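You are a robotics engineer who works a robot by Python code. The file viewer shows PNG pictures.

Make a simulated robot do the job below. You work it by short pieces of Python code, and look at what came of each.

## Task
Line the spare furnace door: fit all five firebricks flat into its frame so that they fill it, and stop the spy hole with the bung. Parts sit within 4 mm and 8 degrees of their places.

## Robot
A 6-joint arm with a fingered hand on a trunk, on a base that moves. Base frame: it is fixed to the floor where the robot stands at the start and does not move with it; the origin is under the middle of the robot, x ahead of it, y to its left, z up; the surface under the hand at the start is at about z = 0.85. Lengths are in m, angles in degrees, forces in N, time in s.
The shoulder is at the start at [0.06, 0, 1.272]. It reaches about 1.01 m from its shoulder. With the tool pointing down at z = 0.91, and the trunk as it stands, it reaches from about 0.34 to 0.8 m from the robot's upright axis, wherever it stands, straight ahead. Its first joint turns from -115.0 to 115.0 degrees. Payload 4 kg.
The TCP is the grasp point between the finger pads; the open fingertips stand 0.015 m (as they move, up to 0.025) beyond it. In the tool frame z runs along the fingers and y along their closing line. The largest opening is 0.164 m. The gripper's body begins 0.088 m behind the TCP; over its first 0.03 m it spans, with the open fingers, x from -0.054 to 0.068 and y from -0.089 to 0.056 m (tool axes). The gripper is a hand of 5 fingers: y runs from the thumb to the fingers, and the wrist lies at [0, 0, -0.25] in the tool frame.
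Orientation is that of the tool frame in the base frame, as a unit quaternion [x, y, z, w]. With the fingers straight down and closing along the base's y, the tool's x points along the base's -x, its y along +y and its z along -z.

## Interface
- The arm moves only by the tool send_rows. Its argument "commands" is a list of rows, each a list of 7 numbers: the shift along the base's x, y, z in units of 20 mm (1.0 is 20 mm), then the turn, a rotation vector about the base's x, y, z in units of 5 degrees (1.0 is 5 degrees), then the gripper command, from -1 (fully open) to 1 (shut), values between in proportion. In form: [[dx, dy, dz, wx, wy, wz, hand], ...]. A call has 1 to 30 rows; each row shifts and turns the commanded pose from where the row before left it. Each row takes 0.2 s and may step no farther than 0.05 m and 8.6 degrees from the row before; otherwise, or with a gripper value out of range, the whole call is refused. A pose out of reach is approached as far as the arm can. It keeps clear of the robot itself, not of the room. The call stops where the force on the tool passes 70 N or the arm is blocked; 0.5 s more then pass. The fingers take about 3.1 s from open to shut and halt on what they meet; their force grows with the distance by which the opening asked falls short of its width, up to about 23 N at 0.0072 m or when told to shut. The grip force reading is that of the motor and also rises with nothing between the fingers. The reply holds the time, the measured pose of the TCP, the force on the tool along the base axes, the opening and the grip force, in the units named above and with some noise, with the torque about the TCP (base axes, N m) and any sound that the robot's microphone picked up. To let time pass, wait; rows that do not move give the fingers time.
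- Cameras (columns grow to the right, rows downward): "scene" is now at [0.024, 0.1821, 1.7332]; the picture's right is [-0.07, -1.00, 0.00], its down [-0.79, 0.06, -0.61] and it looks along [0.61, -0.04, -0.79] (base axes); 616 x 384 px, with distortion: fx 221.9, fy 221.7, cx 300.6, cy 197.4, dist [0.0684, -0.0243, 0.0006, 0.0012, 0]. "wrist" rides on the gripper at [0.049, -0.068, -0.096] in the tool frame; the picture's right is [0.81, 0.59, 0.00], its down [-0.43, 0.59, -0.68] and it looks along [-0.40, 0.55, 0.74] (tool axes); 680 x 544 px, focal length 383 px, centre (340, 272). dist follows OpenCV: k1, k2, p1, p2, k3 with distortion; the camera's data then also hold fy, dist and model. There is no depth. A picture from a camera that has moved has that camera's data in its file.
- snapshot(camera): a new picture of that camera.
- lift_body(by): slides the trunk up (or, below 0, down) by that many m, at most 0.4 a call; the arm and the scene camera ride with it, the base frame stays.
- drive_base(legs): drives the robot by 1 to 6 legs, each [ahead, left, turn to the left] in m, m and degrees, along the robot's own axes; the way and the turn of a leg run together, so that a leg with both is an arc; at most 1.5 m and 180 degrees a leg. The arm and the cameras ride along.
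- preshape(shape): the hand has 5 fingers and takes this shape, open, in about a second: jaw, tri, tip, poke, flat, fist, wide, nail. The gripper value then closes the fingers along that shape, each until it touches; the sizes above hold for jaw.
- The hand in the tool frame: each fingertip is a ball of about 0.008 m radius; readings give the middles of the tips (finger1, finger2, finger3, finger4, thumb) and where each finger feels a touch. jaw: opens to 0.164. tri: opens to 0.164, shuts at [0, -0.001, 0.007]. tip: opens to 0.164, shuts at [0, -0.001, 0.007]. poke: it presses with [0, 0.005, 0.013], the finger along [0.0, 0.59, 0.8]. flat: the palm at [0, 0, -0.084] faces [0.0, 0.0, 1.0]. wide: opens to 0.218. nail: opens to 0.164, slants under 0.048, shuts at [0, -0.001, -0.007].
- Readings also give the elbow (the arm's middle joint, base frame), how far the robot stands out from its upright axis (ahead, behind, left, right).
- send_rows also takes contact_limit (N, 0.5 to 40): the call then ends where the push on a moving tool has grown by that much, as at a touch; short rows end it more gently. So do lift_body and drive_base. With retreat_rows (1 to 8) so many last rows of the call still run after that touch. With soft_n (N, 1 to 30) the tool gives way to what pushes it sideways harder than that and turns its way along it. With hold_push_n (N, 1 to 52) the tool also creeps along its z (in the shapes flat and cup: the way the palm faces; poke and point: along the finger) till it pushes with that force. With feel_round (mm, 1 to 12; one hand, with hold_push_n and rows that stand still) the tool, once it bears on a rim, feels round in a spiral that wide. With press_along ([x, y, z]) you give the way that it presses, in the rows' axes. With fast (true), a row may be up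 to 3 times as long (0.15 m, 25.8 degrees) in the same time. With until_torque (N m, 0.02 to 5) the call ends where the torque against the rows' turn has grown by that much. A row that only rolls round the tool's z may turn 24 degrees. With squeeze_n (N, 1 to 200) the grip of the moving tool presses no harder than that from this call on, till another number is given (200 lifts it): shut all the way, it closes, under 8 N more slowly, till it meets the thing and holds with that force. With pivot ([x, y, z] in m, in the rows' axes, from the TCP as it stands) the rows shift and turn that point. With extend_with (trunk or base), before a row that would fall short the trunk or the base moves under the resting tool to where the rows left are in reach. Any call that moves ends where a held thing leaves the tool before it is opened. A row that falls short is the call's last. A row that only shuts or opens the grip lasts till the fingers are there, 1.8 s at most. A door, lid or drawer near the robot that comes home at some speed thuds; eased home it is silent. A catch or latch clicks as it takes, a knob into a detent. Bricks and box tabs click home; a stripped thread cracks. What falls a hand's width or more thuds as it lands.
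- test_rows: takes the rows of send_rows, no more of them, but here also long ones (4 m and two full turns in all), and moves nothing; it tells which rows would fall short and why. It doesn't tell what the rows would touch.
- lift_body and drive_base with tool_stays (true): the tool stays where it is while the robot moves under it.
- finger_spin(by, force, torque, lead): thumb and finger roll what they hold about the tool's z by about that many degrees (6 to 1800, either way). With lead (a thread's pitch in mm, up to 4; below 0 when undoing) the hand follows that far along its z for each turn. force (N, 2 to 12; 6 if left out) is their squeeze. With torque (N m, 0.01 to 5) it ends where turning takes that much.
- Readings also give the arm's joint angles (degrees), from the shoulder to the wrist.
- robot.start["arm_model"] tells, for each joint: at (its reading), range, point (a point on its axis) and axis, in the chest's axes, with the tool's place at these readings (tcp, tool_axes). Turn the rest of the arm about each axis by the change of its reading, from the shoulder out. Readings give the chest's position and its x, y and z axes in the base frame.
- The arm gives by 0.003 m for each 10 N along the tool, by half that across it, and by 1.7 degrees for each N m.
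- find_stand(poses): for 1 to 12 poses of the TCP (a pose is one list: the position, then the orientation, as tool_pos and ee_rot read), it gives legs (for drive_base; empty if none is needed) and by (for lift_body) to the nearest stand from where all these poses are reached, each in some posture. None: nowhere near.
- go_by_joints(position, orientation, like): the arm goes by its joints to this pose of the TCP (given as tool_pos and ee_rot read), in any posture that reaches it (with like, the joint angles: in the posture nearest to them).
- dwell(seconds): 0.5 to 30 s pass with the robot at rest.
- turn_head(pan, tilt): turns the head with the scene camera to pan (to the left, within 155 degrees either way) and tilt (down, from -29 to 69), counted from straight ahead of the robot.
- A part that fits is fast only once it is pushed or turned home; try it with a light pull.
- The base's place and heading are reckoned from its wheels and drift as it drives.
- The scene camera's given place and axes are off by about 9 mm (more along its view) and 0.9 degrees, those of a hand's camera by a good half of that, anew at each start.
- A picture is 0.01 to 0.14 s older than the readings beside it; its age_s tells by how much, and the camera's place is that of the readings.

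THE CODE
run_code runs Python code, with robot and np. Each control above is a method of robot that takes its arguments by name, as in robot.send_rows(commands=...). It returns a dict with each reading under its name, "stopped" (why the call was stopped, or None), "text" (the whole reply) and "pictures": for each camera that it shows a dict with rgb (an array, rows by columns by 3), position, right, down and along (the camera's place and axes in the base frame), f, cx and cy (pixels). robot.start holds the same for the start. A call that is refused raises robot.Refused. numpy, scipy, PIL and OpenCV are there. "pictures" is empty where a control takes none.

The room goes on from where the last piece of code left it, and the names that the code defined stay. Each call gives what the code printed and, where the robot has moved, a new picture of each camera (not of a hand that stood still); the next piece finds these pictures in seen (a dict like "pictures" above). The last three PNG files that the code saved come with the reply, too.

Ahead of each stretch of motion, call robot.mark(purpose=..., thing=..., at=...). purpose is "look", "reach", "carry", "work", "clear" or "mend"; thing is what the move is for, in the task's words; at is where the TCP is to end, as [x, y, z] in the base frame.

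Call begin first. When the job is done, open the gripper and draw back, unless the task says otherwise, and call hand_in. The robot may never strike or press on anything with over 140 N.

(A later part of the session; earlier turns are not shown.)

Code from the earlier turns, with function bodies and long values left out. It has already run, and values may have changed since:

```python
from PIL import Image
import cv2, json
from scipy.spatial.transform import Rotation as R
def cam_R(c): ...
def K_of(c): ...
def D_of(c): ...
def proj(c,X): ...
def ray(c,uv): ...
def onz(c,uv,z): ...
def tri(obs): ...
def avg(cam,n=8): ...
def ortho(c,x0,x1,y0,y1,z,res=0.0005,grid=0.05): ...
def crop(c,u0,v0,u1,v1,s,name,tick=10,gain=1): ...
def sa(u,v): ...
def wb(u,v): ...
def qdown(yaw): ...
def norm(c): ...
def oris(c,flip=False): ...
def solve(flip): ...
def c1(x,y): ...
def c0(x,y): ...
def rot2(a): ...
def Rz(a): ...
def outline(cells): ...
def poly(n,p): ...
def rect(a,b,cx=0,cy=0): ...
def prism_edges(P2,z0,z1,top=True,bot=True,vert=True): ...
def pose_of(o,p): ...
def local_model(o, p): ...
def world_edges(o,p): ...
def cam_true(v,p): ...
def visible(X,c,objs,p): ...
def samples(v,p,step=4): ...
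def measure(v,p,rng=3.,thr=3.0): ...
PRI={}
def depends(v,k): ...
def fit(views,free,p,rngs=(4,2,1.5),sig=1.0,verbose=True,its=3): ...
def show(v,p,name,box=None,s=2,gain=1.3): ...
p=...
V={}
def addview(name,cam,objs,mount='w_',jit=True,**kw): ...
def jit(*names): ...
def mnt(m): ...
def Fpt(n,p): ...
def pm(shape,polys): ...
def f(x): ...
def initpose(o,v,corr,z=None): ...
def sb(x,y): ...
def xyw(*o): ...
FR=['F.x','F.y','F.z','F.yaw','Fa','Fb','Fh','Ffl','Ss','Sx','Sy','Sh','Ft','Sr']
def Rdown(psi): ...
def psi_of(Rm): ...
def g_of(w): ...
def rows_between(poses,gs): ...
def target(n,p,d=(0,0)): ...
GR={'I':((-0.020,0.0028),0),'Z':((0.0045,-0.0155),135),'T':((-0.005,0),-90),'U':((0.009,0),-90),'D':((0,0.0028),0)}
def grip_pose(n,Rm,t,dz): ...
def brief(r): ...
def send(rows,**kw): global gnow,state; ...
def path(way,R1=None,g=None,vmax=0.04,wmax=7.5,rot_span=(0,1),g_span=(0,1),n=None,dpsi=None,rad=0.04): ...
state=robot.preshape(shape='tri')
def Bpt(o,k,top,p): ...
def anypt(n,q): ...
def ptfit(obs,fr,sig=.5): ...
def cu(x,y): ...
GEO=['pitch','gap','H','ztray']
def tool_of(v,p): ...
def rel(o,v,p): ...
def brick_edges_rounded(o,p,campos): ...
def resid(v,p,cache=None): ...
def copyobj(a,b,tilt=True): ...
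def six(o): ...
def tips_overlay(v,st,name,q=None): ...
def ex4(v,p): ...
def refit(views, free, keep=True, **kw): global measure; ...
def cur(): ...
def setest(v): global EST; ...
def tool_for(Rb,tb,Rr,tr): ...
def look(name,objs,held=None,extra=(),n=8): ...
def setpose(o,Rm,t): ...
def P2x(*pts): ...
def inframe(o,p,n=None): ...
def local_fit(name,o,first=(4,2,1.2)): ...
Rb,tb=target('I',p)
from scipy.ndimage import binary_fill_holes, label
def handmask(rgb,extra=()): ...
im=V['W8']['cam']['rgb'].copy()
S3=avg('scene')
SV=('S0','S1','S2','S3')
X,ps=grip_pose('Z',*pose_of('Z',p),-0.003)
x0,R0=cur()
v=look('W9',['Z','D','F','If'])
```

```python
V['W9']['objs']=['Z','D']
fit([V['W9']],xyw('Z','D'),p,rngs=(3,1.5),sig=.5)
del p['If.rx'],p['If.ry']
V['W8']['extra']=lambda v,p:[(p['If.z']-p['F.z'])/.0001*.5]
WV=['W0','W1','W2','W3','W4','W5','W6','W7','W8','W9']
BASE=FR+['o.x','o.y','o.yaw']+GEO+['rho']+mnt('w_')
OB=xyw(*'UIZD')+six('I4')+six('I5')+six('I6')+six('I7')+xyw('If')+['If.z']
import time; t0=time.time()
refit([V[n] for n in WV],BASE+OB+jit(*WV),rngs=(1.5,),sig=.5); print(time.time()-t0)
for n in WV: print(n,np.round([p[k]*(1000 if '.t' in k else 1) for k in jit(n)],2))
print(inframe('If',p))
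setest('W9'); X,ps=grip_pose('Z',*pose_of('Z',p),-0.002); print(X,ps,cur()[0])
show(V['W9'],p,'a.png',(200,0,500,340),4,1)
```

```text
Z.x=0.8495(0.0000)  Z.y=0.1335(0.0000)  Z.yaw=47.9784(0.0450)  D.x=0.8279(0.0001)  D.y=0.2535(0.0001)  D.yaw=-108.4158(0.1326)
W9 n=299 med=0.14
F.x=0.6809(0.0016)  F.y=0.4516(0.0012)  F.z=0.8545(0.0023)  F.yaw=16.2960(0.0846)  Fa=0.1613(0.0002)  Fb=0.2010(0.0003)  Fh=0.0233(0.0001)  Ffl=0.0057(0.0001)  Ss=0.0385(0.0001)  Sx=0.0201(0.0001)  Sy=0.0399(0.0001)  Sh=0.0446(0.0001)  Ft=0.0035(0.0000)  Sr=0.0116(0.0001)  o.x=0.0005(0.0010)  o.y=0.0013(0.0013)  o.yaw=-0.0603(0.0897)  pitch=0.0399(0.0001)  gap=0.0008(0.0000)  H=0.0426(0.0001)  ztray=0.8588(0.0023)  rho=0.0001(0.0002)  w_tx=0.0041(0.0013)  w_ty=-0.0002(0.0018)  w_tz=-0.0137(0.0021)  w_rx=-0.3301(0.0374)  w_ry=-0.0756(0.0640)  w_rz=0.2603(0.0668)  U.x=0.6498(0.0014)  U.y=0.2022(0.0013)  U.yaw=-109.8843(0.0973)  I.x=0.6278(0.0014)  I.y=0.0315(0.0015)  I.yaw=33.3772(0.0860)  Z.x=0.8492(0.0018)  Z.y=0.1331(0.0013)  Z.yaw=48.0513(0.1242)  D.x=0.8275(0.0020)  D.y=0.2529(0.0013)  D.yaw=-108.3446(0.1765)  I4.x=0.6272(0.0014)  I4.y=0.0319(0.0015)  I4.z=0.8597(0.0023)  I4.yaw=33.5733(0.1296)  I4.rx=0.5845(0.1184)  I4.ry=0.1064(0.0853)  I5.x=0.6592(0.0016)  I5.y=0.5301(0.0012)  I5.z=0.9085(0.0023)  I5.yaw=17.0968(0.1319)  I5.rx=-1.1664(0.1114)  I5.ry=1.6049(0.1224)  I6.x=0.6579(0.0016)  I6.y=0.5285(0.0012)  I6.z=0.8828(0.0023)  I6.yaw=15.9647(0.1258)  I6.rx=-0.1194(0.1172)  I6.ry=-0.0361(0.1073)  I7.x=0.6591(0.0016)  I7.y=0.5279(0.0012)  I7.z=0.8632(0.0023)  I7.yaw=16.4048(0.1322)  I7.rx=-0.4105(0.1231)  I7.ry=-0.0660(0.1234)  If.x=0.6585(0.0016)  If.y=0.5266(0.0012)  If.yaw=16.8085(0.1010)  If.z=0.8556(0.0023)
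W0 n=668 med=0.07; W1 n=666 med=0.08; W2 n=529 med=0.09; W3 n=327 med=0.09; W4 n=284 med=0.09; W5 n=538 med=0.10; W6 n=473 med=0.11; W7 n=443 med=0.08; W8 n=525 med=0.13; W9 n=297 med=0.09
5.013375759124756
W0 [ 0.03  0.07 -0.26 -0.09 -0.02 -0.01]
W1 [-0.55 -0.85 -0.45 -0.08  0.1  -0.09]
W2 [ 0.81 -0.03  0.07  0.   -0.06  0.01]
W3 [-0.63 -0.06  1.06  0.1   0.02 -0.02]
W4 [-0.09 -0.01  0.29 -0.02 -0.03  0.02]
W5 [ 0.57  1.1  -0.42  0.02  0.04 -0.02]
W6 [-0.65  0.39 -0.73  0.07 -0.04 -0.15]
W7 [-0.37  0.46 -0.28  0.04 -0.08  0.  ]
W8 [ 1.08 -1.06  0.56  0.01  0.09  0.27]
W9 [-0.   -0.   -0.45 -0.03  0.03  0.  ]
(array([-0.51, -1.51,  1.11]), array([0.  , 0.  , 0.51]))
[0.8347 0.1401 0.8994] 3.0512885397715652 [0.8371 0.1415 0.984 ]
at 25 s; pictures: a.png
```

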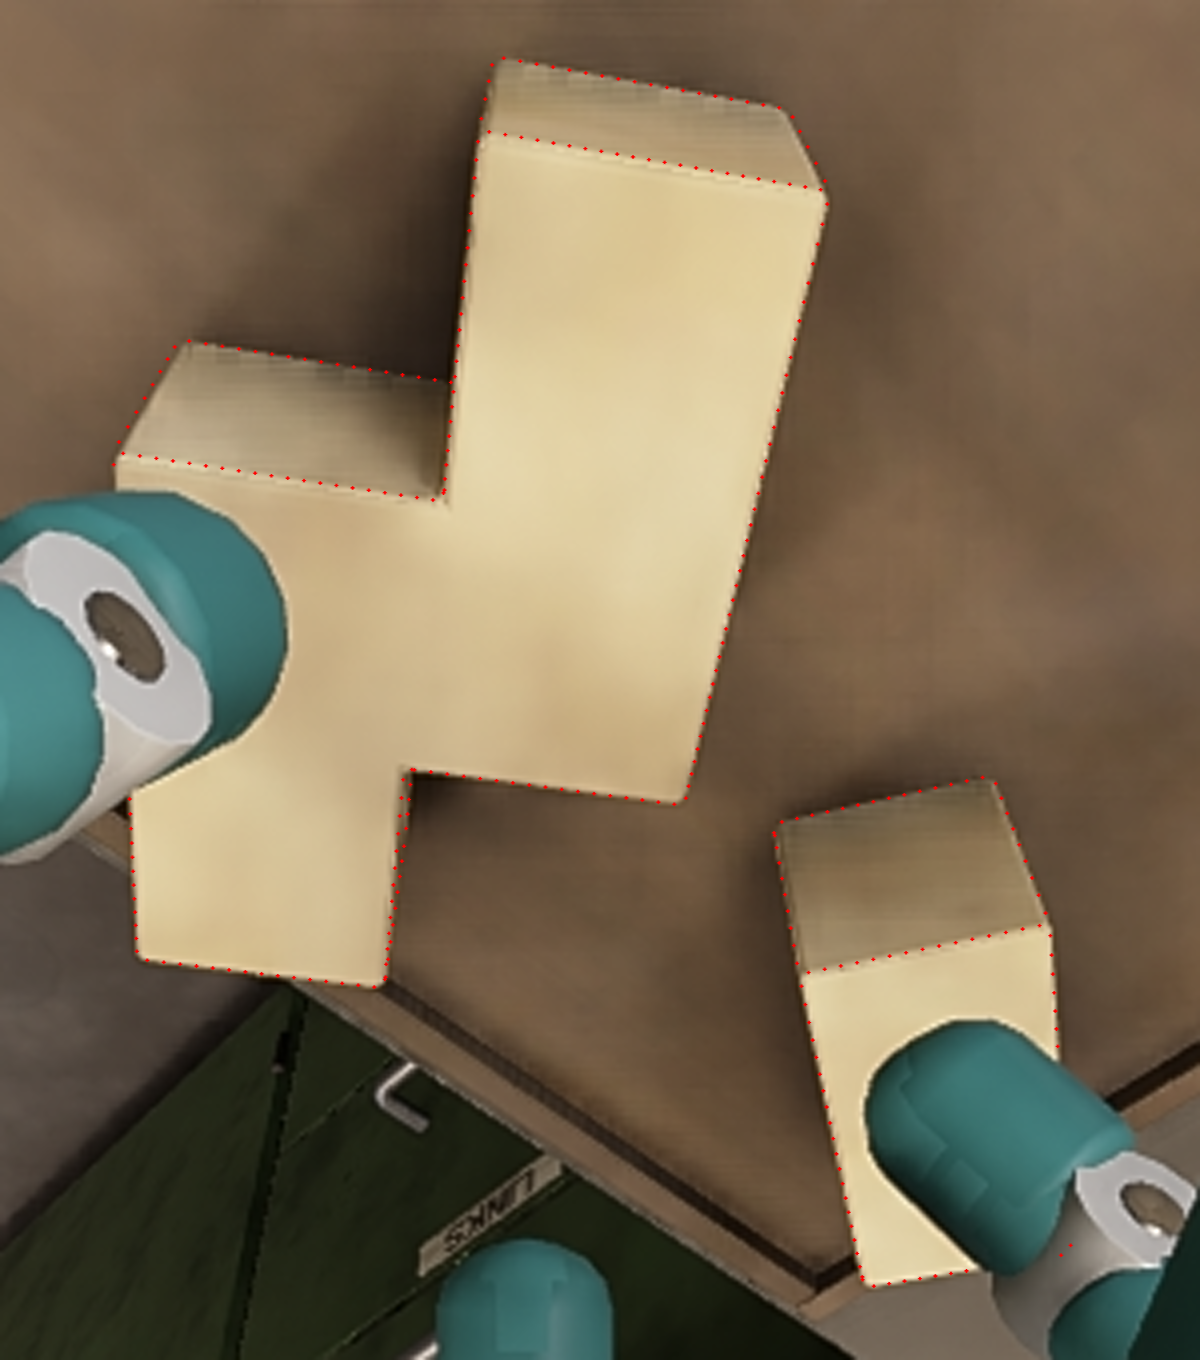

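```python
p['cr']=0.0005; p['rhob']=0.0005; p['rhov']=0.0005
def brick_edges_rounded(o,p,campos):
    Rm,t=pose_of(o,p); e0=(campos-t)@Rm; P2=poly(o[0],p); n=len(P2); H=p['H']
    E=np.array(prism_edges(P2,0,H)); d=np.roll(P2,-1,0)-P2; d/=np.linalg.norm(d,axis=1)[:,None]; N=np.c_[d[:,1],-d[:,0],np.zeros(n)]
    n1=np.repeat(N,3,0); n2=np.zeros_like(n1); n2[0::3]=[0,0,1]; n2[1::3]=[0,0,-1]; n2[2::3]=np.roll(N,1,0)
    rho=np.tile([p['rho'],p['rhob'],p['rhov']],n)[:,None]; top=np.tile([True,False,False],n)
    dp=np.roll(d,1,0); conv=np.ones(3*n,bool); conv[2::3]=(dp[:,0]*d[:,1]-dp[:,1]*d[:,0])>0
    e=e0-E[:,0]; a=(e*n1).sum(1); b=(e*n2).sum(1); L=np.hypot(a,b); a/=L; b/=L
    crease=(a>0)&(b>0)
    m1=np.where(crease,.7071,np.abs(b)); m2=np.where(crease,.7071,np.abs(a))
    off=rho*((m1-1)[:,None]*n1+(m2-1)[:,None]*n2)*conv[:,None]
    off[crease&top]=[0,0,-p['cr']]
    return (E+off[:,None,:])@Rm.T+t, np.where(crease,np.where(top,.6,.3),1.)
for k in ('rho','rhob','rhov','cr'): PRI[k]=(0.001,0.001)
BASE=FR+['o.x','o.y','o.yaw']+GEO+['rho','rhob','rhov','cr']+mnt('w_')
refit([V[n] for n in WV],BASE+OB+jit(*WV),rngs=(1.5,1.5),sig=.5,verbose=False)
print({k:round(float(p[k]),4) for k in BASE})
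for n in WV: print(n,np.round([p[k]*(1000 if '.t' in k else 1) for k in jit(n)],2), np.median(np.abs(resid(V[n],p))).round(3))
print(inframe('If',p))
setest('W9'); X,ps=grip_pose('Z',*pose_of('Z',p),-0.002); print(X,ps,cur()[0])
r=send(path([X+[0,0,0.035],X],Rdown(ps),g=g_of(0.070),vmax=0.02,rot_span=(0,.6)))
v=look('W10',['Z','D']); fit([v],jit('W10'),p,rngs=(5,2.5,1.5),sig=.5,verbose=2); setest('W10')
Rr,tr=rel('Z',v,p); print('TCP in brick',Rr.T@(-tr)-[0,0,p['H']],R.from_matrix(Rr@Rdown(GR['Z'][1])).as_rotvec(degrees=True)); show(v,p,'a.png',s=2,gain=1)
```

```text
{'F.x': 0.6817, 'F.y': 0.4518, 'F.z': 0.853, 'F.yaw': 16.2471, 'Fa': 0.1611, 'Fb': 0.2008, 'Fh': 0.0232, 'Ffl': 0.0056, 'Ss': 0.0384, 'Sx': 0.02, 'Sy': 0.0399, 'Sh': 0.0445, 'Ft': 0.0036, 'Sr': 0.0116, 'o.x': 0.0002, 'o.y': 0.0019, 'o.yaw': -0.0745, 'pitch': 0.04, 'gap': 0.0008, 'H': 0.0445, 'ztray': 0.8564, 'rho': 0.0021, 'rhob': 0.0009, 'rhov': 0.0014, 'cr': 0.0008, 'w_tx': 0.0035, 'w_ty': -0.0013, 'w_tz': -0.0118, 'w_rx': -0.266, 'w_ry': -0.0509, 'w_rz': 0.2161}
W0 [ 0.01  0.1  -0.08 -0.13  0.   -0.02] 0.071
W1 [-0.5  -0.82 -0.32 -0.11  0.11 -0.08] 0.082
W2 [ 0.94  0.02  0.5  -0.05 -0.06  0.05] 0.092
W3 [-0.68 -0.3  -0.09  0.29  0.03 -0.  ] 0.216
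W4 [-0.11  0.15 -0.13 -0.01 -0.    0.02] 0.097
W5 [ 0.59  1.1  -0.11 -0.02  0.02 -0.04] 0.106
W6 [-0.45  0.27 -0.42  0.04 -0.01 -0.09] 0.094
W7 [-0.53  0.38  0.13  0.03 -0.1  -0.05] 0.083
W8 [ 0.95 -1.22  0.91  0.04  0.06  0.22] 0.143
W9 [-0.    0.   -0.11 -0.05  0.05  0.  ] 0.103
(array([-0.35, -1.56,  0.48]), array([0.  , 0.  , 0.36]))
[0.8356 0.1404 0.8989] 2.9558737032341056 [0.837  0.1415 0.9843]
stopped=None clock=26.7 tool_pos=[0.8341, 0.1415, 0.8971] ft_force=[-0.3, -0.1, -0.9] ft_torque=[0.01, 0.03, 0.0] grip_width=0.0714 grasp_force=0.0 psi=2.29 tilt [-0.24  0.34]
    fingertips: [[0.1125, -0.0371, -0.0105], [0.0252, 0.0346, 0.0056], [-0.0255, 0.0351, 0.007], [-0.1098, -0.0352, -0.0083], [-0.001, -0.0434, 0.0055]]
    joint angles: [10.7, 63.5, 0.0, 69.2, 0.5, 47.4, -88.9]
    joints allow a turn about the tool's z of: [260.0, -80.0]
W10.tx=0.0016(0.0001)  W10.ty=-0.0011(0.0001)  W10.tz=-0.0007(0.0002)  W10.rx=0.1419(0.0572)  W10.ry=-0.1001(0.0646)  W10.rz=0.0119(0.0241)
W10 n=195 med=0.24
TCP in brick [-0.0049  0.0153 -0.0029] [ 0.351  -0.1252 -0.5591]
at 27 s; pictures: scene, wrist, a.png
```

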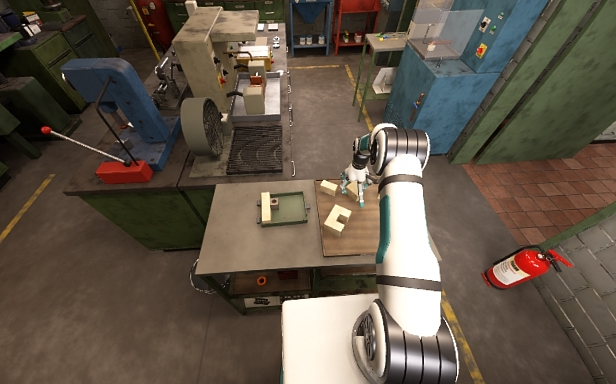

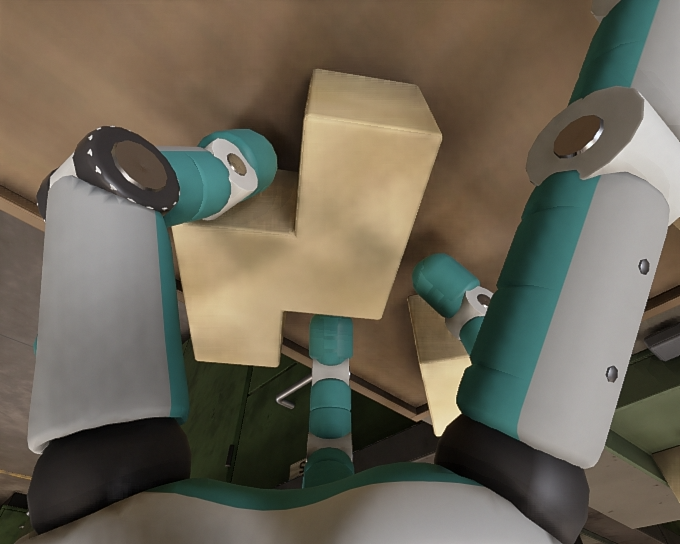

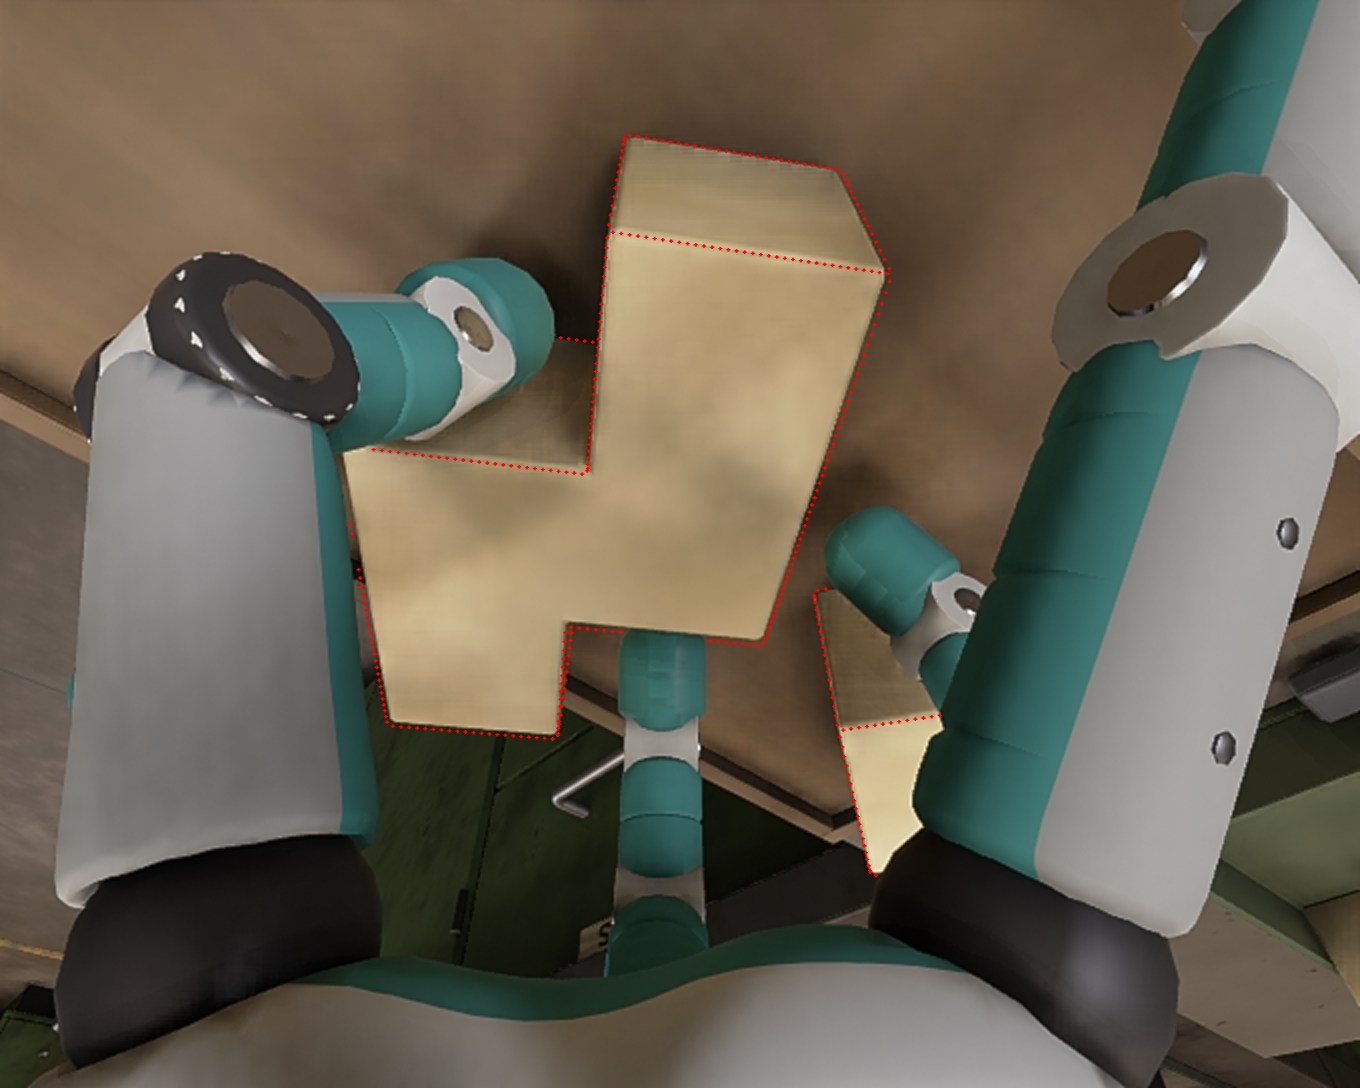

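```python
def samples(v,p,step=4):
    c=cam_true(v,p); out=[]; H,W=c['rgb'].shape[:2]
    for o in v['objs']:
        E0=world_edges(o,p); E=brick_edges_rounded(o,p,c['position'])[0] if o[0] in 'UITZD' else E0; ei=[];tt=[]
        for k,e in enumerate(E):
            if ((e-c['position'])@c['along']).min()<0.02: continue
            u=proj(c,e); Ln=min(np.linalg.norm(u[1]-u[0]),900); n=max(1,int(Ln/step)); m=min(.5,max(2.5/max(Ln,1e-6),0.002/np.linalg.norm(e[1]-e[0])))
            ts=np.linspace(m,1-m,n) if n>1 else [.5]
            ei+=[k]*len(ts); tt+=list(ts)
        if not ei: continue
        ei=np.array(ei);tt=np.array(tt); X=E[ei,0]+(E[ei,1]-E[ei,0])*tt[:,None]; X0=E0[ei,0]+(E0[ei,1]-E0[ei,0])*tt[:,None]
        u=proj(c,X); u2=proj(c,X+(E[ei,1]-E[ei,0])*1e-3); d=u2-u; d/=np.linalg.norm(d,axis=1)[:,None]+1e-12
        ok=visible(X0,c,v['objs']+v.get('occ',[]),p)&(u[:,0]>3)&(u[:,0]<W-4)&(u[:,1]>3)&(u[:,1]<H-4)
        if v.get('mask') is not None:
            ok&=~v['mask'][np.clip(u[:,1].round().astype(int),0,H-1),np.clip(u[:,0].round().astype(int),0,W-1)]
        if ok.any(): out.append((o,ei[ok],tt[ok],u[ok],d[ok]))
    return out
robot.mark(purpose="reach", thing="Z-shaped firebrick", at=[float(v) for v in cur()[0]])
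r=send([[0,0,0,0,0,0,1.0],[0,0,0,0,0,0,1.0]])
copyobj('Z','Z1'); v=look('W11',['Z1','D']); PRI['Z1.rx']=(0,1);PRI['Z1.ry']=(0,1)
fit([v],jit('W11')+six('Z1'),p,rngs=(7,4,2,1.5),sig=.5,verbose=2); setest('W11'); Rr,tr=rel('Z1',v,p)
print('TCP in brick',Rr.T@(-tr)-[0,0,p['H']],R.from_matrix(Rr@Rdown(GR['Z'][1])).as_rotvec(degrees=True)); show(v,p,'a.png',s=2,gain=1)
for t in state['touch']:
    if t is not None: print(Rr.T@(np.array(t)-tr))
```

```text
stopped=None clock=28.8 tool_pos=[0.8337, 0.1412, 0.897] ft_force=[-0.7, 0.5, -0.3] ft_torque=[0.01, 0.01, 0.0] grip_width=0.0466 grasp_force=23.0 psi=2.52 tilt [-0.23  0.11]
    mean force: [-0.02, 0.16, 0.02]
    fingertips: [[0.101, -0.0323, -0.001], [0.0177, 0.0247, 0.0059], [-0.017, 0.0228, 0.0067], [-0.0985, -0.0329, 0.0007], [-0.0002, -0.0284, 0.0052]]
    touch: [-, [0.0141, 0.0198, 0.0057], [-0.0135, 0.0191, 0.0058], -, [-0.0013, -0.0259, 0.0042]]
    joint angles: [10.6, 63.5, 0.0, 69.2, 0.0, 47.4, -88.8]
    joints allow a turn about the tool's z of: [260.0, -80.0]
W11.tx=0.0017(0.0003)  W11.ty=-0.0008(0.0005)  W11.tz=-0.0004(0.0004)  W11.rx=-0.0348(0.0717)  W11.ry=-0.0290(0.0744)  W11.rz=-0.0676(0.0627)  Z1.x=0.8506(0.0002)  Z1.y=0.1340(0.0005)  Z1.z=0.8562(0.0004)  Z1.yaw=48.9860(0.0720)  Z1.rx=0.0447(0.1091)  Z1.ry=-0.0124(0.0962)
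W11 n=257 med=0.12
TCP in brick [-0.005   0.0155 -0.0032] [-0.1471 -0.3024 -1.3322]
[-0.0004  0.0394  0.0356]
[0.0182 0.019  0.0354]
[-0.0228 -0.0033  0.0372]
at 29 s; pictures: scene, wrist, a.png
```

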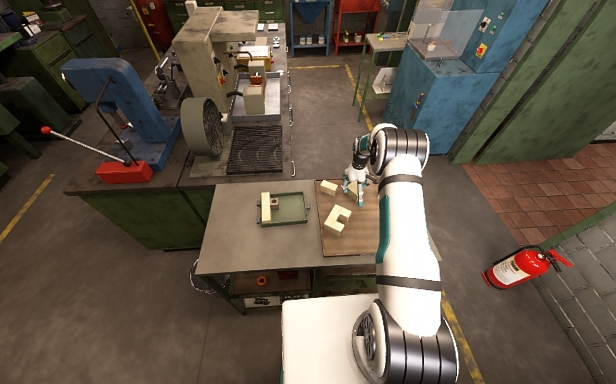

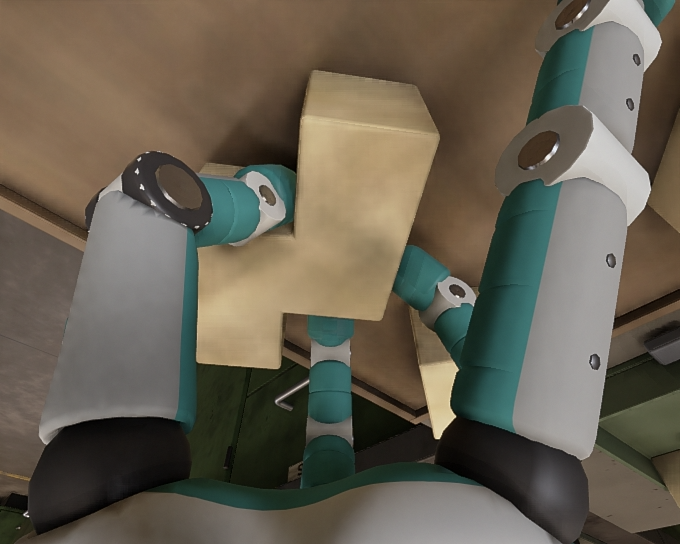

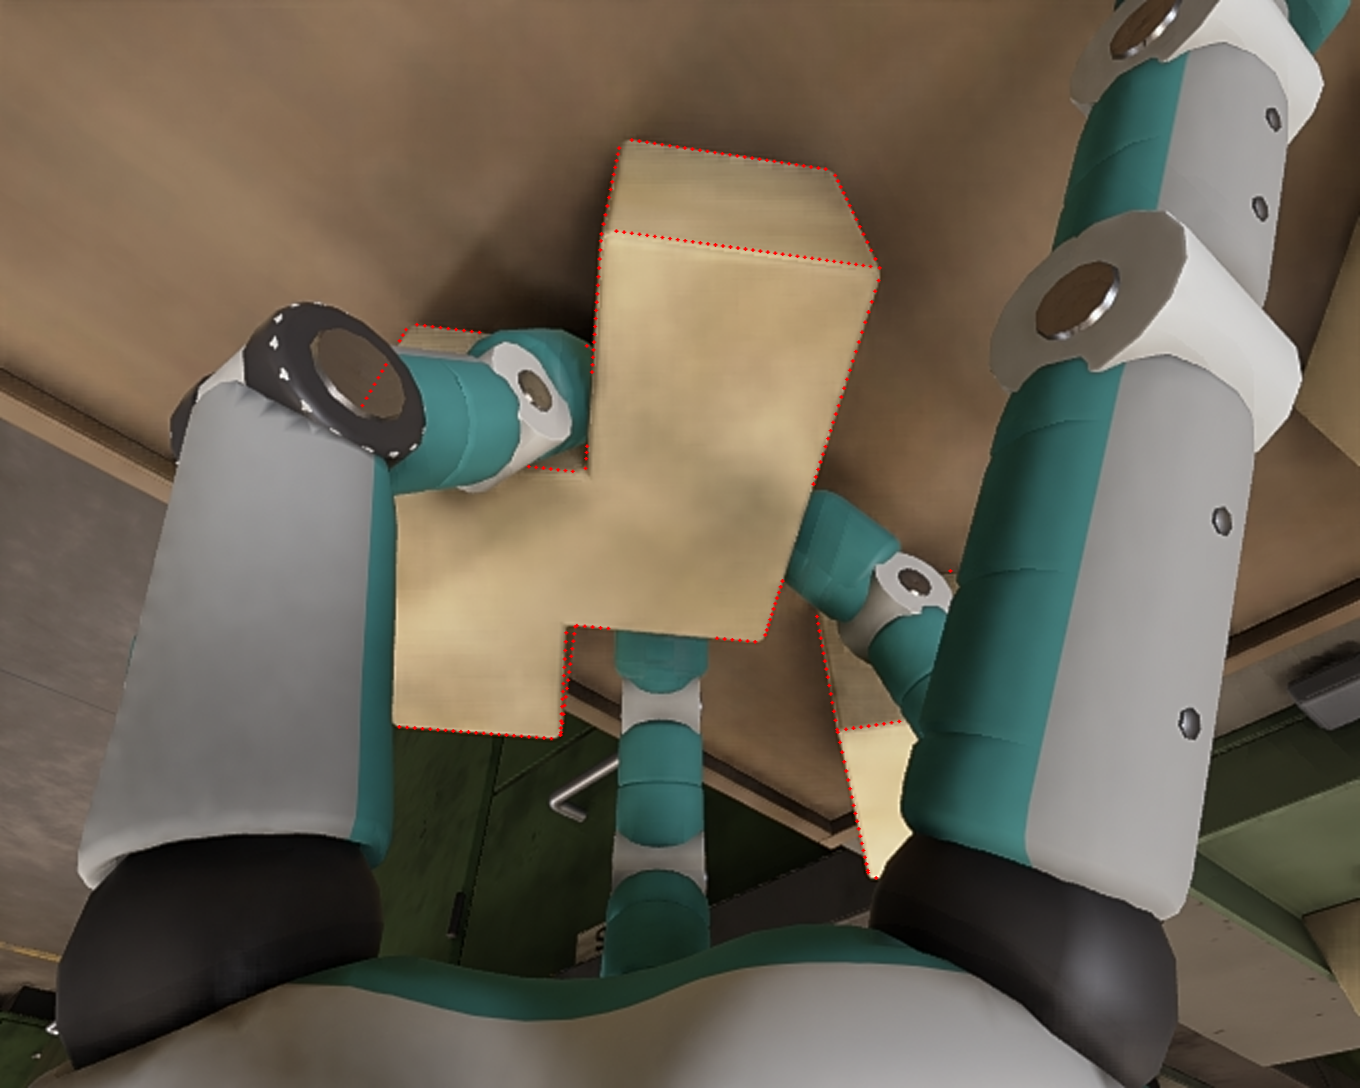

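```python
Rb,tb=target('Z',p); X,Rt=tool_for(Rb,tb,Rr,tr); print(X,psi_of(Rt)); x0,R0=cur()
robot.mark(purpose="carry", thing="Z-shaped firebrick", at=[float(v) for v in X])
r=send(path([x0+[0,0,0.075],[X[0],X[1],x0[2]+0.075],X+[0,0,0.034]],Rt,vmax=0.035,rot_span=(.2,.85),rad=0.03)+[[0,0,0,0,0,0,1.]])
v=look('W12',['F','If','Z2'],('Z2',Rr,tr)); show(v,p,'a.png',s=2,gain=1.1)
```

```text
[0.7085 0.4133 0.8943] -30.084720962921306
stopped=None clock=32.9 tool_pos=[0.7085, 0.4122, 0.9278] ft_force=[-0.8, -0.5, -2.3] ft_torque=[-0.02, 0.06, 0.02] grip_width=0.0461 grasp_force=22.6 psi=-30.13 tilt [-0.28 -0.16]
    fingertips: [[0.1004, -0.0326, -0.0003], [0.0168, 0.0246, 0.0063], [-0.017, 0.0228, 0.0067], [-0.1006, -0.0326, -0.0001], [-0.0011, -0.0285, 0.0042]]
    touch: [-, [0.014, 0.0204, 0.0054], [-0.0135, 0.0187, 0.0061], -, [-0.0014, -0.0255, 0.0054]]
    joint angles: [-16.3, 54.3, 0.0, 82.0, 0.0, 43.8, -29.2]
    joints allow a turn about the tool's z of: [200.0, -140.0]
at 33 s; pictures: scene, wrist, a.png
```

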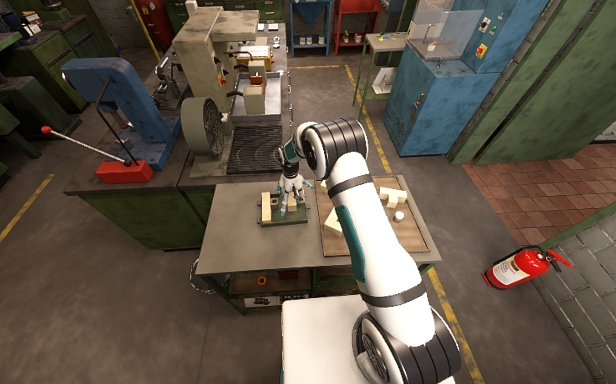

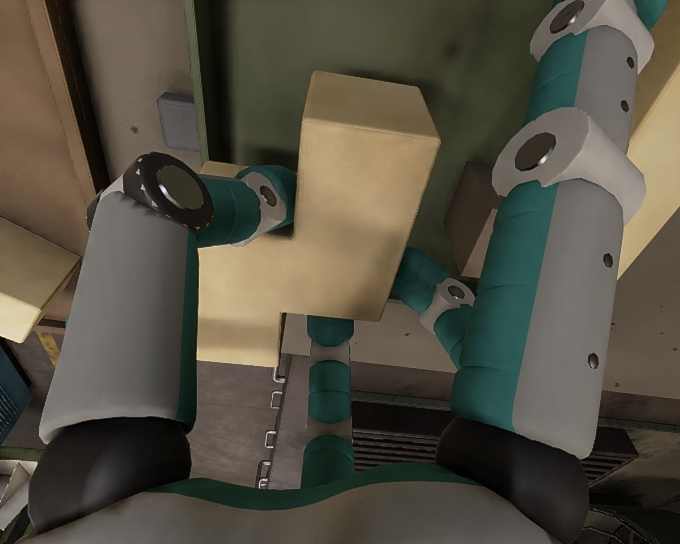

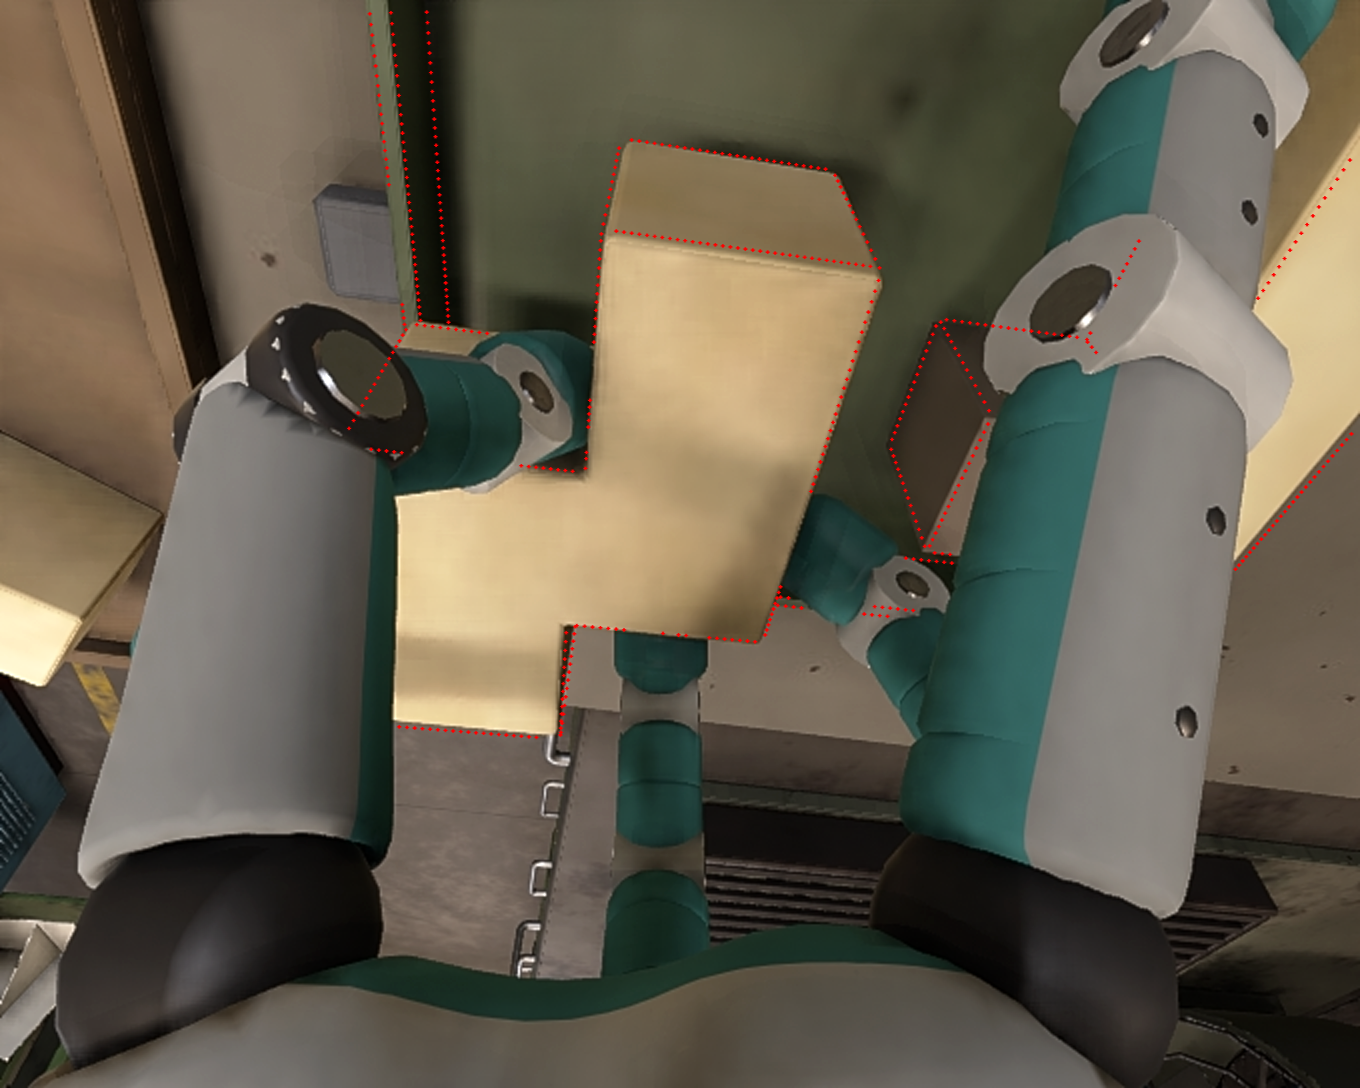

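```python
KN1=[P2x((980,350),(1010,280),(1080,225),(1160,208),(1210,270),(1295,370),(1250,450),(1100,380),(1000,400)),P2x((240,350),(280,300),(360,305),(430,400),(400,470),(300,430)),P2x((830,640),(870,560),(920,550),(955,600),(870,680)),P2x((490,340),(540,345),(575,440),(470,495))]
v=V['W12']; v['mask']=handmask(v['cam']['rgb'],KN1); v['objs']=['F','If','Z2','D']
for k in jit('W12'): pass
V['W12']['objs']=['F','Z2']; V['W12']['occ']=['If']
Rr,tr=local_fit('W12','Z2')
V['W12']['objs']=['F','If','Z2','D']; V['W12']['occ']=[]; V['W12']['meas']=measure(V['W12'],p,3)
WV=['W0','W1','W2','W3','W4','W5','W6','W7','W8','W9','W10','W11','W12']
OB+=six('Z1')+six('Z2')
refit([V[n] for n in WV],BASE+OB+jit(*WV),rngs=(1.5,1.5),sig=.5,verbose=False)
print({k:round(float(p[k]),4) for k in BASE})
def rep():
    for n in WV: print(n,np.round([p[k]*(1000 if '.t' in k else 1) for k in jit(n)],2), np.median(np.abs(resid(V[n],p))).round(3))
rep(); print('If',inframe('If',p),'Z2',inframe('Z2',p))
show(v,p,'a.png',(150,0,680,400),3,1.3)
```

```text
W12.tx=-0.0010(0.0004)  W12.ty=0.0004(0.0003)  W12.tz=0.0010(0.0002)  W12.rx=-0.0029(0.0989)  W12.ry=0.0519(0.0949)  W12.rz=0.0340(0.0758)  Z2.x=0.7177(0.0002)  Z2.y=0.4002(0.0001)  Z2.z=0.8874(0.0001)  Z2.yaw=15.6811(0.0831)  Z2.rx=0.1479(0.1300)  Z2.ry=0.8670(0.1045)
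W12 n=321 med=0.11
Z2 vs place (mm,deg) (array([ 0.13,  0.34, 34.36]), array([ 0.38,  0.79, -0.57]))
top centre in tool [-0.0151 -0.007  -0.0029] [-0.1012  0.6859 -0.7459]
{'F.x': 0.6816, 'F.y': 0.4509, 'F.z': 0.8526, 'F.yaw': 16.2561, 'Fa': 0.1612, 'Fb': 0.2008, 'Fh': 0.0232, 'Ffl': 0.0056, 'Ss': 0.0384, 'Sx': 0.02, 'Sy': 0.0399, 'Sh': 0.0445, 'Ft': 0.0036, 'Sr': 0.0116, 'o.x': 0.0003, 'o.y': 0.0017, 'o.yaw': -0.0938, 'pitch': 0.04, 'gap': 0.0008, 'H': 0.0432, 'ztray': 0.8575, 'rho': 0.0023, 'rhob': -0.0006, 'rhov': 0.0016, 'cr': 0.001, 'w_tx': 0.0034, 'w_ty': -0.0019, 'w_tz': -0.0124, 'w_rx': -0.2946, 'w_ry': -0.0554, 'w_rz': 0.2296}
W0 [ 0.01  0.09 -0.22 -0.11 -0.01 -0.02] 0.066
W1 [-0.48 -0.83 -0.37 -0.11  0.1  -0.09] 0.087
W2 [ 0.72  0.16  0.35 -0.05 -0.04  0.01] 0.079
W3 [-0.5  -0.65  0.27  0.33  0.04  0.07] 0.304
W4 [-0.1   0.18  0.2   0.01  0.02  0.03] 0.112
W5 [ 0.7   1.1  -0.4  -0.01  0.02 -0.04] 0.11
W6 [-0.32  0.26 -0.66  0.04 -0.01 -0.08] 0.102
W7 [-0.49  0.43 -0.1   0.03 -0.11 -0.08] 0.091
W8 [ 0.94 -1.07  0.61 -0.02  0.02  0.2 ] 0.138
W9 [-1.13  0.61 -0.24 -0.05  0.06  0.01] 0.094
W10 [ 0.66 -0.08 -0.14 -0.04  0.03  0.01] 0.131
W11 [ 0.6  -0.56 -0.45 -0.02  0.   -0.03] 0.108
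W12 [-0.39 -0.01  0.75  0.    0.03  0.01] 0.106
If (array([-0.41, -1.56,  1.62]), array([0.  , 0.  , 0.53])) Z2 (array([ 0.01,  0.34, 35.88]), array([ 0.41,  0.87, -0.59]))
at 33 s; pictures: a.png
```

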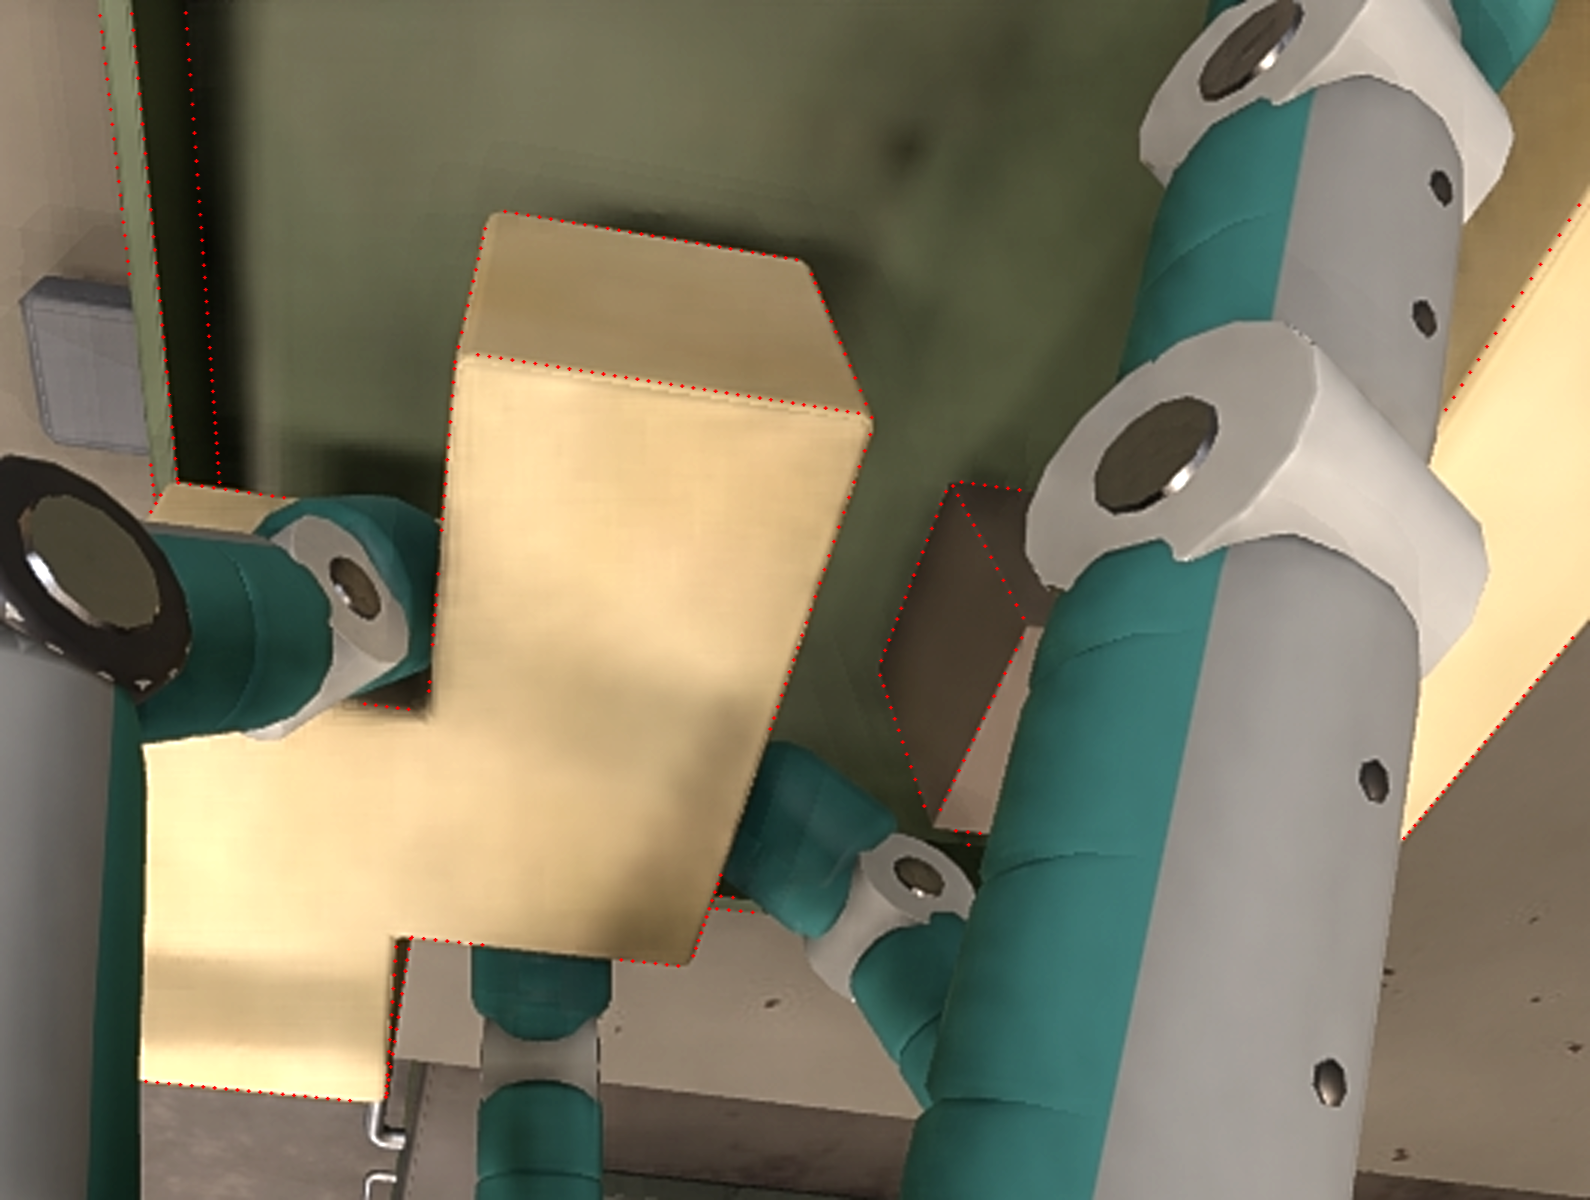

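```python
PRI['H']=(0.0447,0.00003); V['W8']['extra']=lambda v,p:[(p['If.z']-p['F.z'])/.00003*.5]
V['W3']['w']=0.3; V['W8']['mask']=handmask(V['W8']['cam']['rgb'],[P2x((120,400),(200,290),(300,275),(400,400),(350,460)),P2x((1070,330),(1120,200),(1300,150),(1360,400))])
refit([V[n] for n in WV],BASE+OB+jit(*WV),rngs=(2.5,1.5),sig=.5,verbose=False)
print({k:round(float(p[k]),4) for k in BASE}); rep(); print('If',inframe('If',p),'Z2',inframe('Z2',p))
setest('W12'); Rr,tr=rel('Z2',V['W12'],p); x0,R0=cur()
def place_pose(n,dx,dy,z):
    Rb,tb=target(n,p,(dx/1000,dy/1000)); X,Rt=tool_for(Rb,tb,Rr,tr); return X+[0,0,z/1000],Rt
poses=[(x0,R0),place_pose('Z',-.4,.4,30),place_pose('Z',-.4,.4,24),place_pose('Z',-.3,.3,18),place_pose('Z',0,-.1,12),place_pose('Z',.2,-.4,6),place_pose('Z',.2,-.4,2),place_pose('Z',.2,-.4,-1.5)]
r=send(rows_between(poses,[1.]*7),contact_limit=3.5)
v=look('W13',['F','Z3'],('Z3',Rr,tr),KN1); v['occ']=['If']
Rr,tr=local_fit('W13','Z3')
show(v,p,'a.png',(150,0,680,400),3,1.3)
```

```text
{'F.x': 0.6819, 'F.y': 0.4506, 'F.z': 0.8556, 'F.yaw': 16.2142, 'Fa': 0.1609, 'Fb': 0.2005, 'Fh': 0.0232, 'Ffl': 0.0056, 'Ss': 0.0384, 'Sx': 0.02, 'Sy': 0.0399, 'Sh': 0.0443, 'Ft': 0.0036, 'Sr': 0.0116, 'o.x': 0.0001, 'o.y': 0.0027, 'o.yaw': -0.1113, 'pitch': 0.04, 'gap': 0.0008, 'H': 0.0447, 'ztray': 0.8587, 'rho': 0.0028, 'rhob': 0.0011, 'rhov': 0.0017, 'cr': 0.0015, 'w_tx': 0.0029, 'w_ty': -0.0003, 'w_tz': -0.0143, 'w_rx': -0.2751, 'w_ry': -0.0346, 'w_rz': 0.2179}
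W0 [ 0.    0.15 -0.38 -0.12 -0.02 -0.02] 0.07
W1 [-0.53 -0.64 -0.53 -0.1   0.12 -0.1 ] 0.086
W2 [ 0.82 -0.3   0.16  0.02 -0.02  0.08] 0.08
W3 [-0.89  0.03  1.08  0.05  0.02  0.03] 0.088
W4 [-0.15  0.15  0.06 -0.01  0.07  0.05] 0.124
W5 [ 0.53  1.06 -0.32 -0.01  0.   -0.04] 0.131
W6 [-0.36  0.3  -0.51  0.05 -0.02 -0.09] 0.112
W7 [-0.54  0.48  0.11  0.03 -0.11 -0.09] 0.09
W8 [ 0.87 -1.17  0.77  0.05  0.02  0.2 ] 0.131
W9 [-0.89  0.48 -0.46 -0.    0.01 -0.01] 0.095
W10 [ 1.02 -0.08 -0.36 -0.01 -0.01 -0.  ] 0.117
W11 [ 0.88 -0.93 -0.47 -0.03 -0.02 -0.04] 0.108
W12 [-0.45  0.17  0.74  0.05 -0.03  0.04] 0.103
If (array([-0.24, -1.49,  0.01]), array([0.  , 0.  , 0.58])) Z2 (array([ 0.03,  0.48, 34.31]), array([ 0.4 ,  0.97, -0.52]))
stopped=stopped in row 7: the force on the tool changed by as much as was asked; the commanded pose now lies on the row's line, as far along as the tool got clock=35.3 tool_pos=[0.7068, 0.4117, 0.8948] ft_force=[0.3, -0.1, -2.5] ft_torque=[-0.02, 0.02, 0.01] grip_width=0.0461 grasp_force=22.9 psi=-29.54 tilt [ 1.17 -0.07]
    fingertips: [[0.1004, -0.0326, -0.0003], [0.0168, 0.0246, 0.0063], [-0.017, 0.0228, 0.0067], [-0.1006, -0.0326, -0.0001], [-0.0011, -0.0285, 0.0042]]
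    touch: [-, [0.0143, 0.021, 0.0059], [-0.0126, 0.0203, 0.0062], -, [-0.0008, -0.0242, 0.0046]]
    joint angles: [-16.5, 57.6, 0.0, 81.9, -0.8, 39.5, -28.9]
    joints allow a turn about the tool's z of: [200.0, -140.0]
    stopped in row 7: the force on the tool changed by as much as was asked; the commanded pose now lies on the row's line, as far along as the tool got
W13.tx=0.0007(0.0004)  W13.ty=0.0003(0.0003)  W13.tz=0.0004(0.0002)  W13.rx=0.0611(0.0910)  W13.ry=0.0215(0.1020)  W13.rz=-0.0269(0.0817)  Z3.x=0.7175(0.0003)  Z3.y=0.3987(0.0001)  Z3.z=0.8557(0.0002)  Z3.yaw=16.3254(0.0898)  Z3.rx=0.1391(0.1385)  Z3.ry=0.0243(0.1143)
W13 n=322 med=0.11
Z3 vs place (mm,deg) (array([-0.27,  0.24,  0.06]), array([ 0.14, -0.02,  0.11]))
top centre in tool [-0.0152 -0.0079 -0.0058] [ 0.2949  0.9229 -0.924 ]
at 35 s; pictures: scene, wrist, a.png
```

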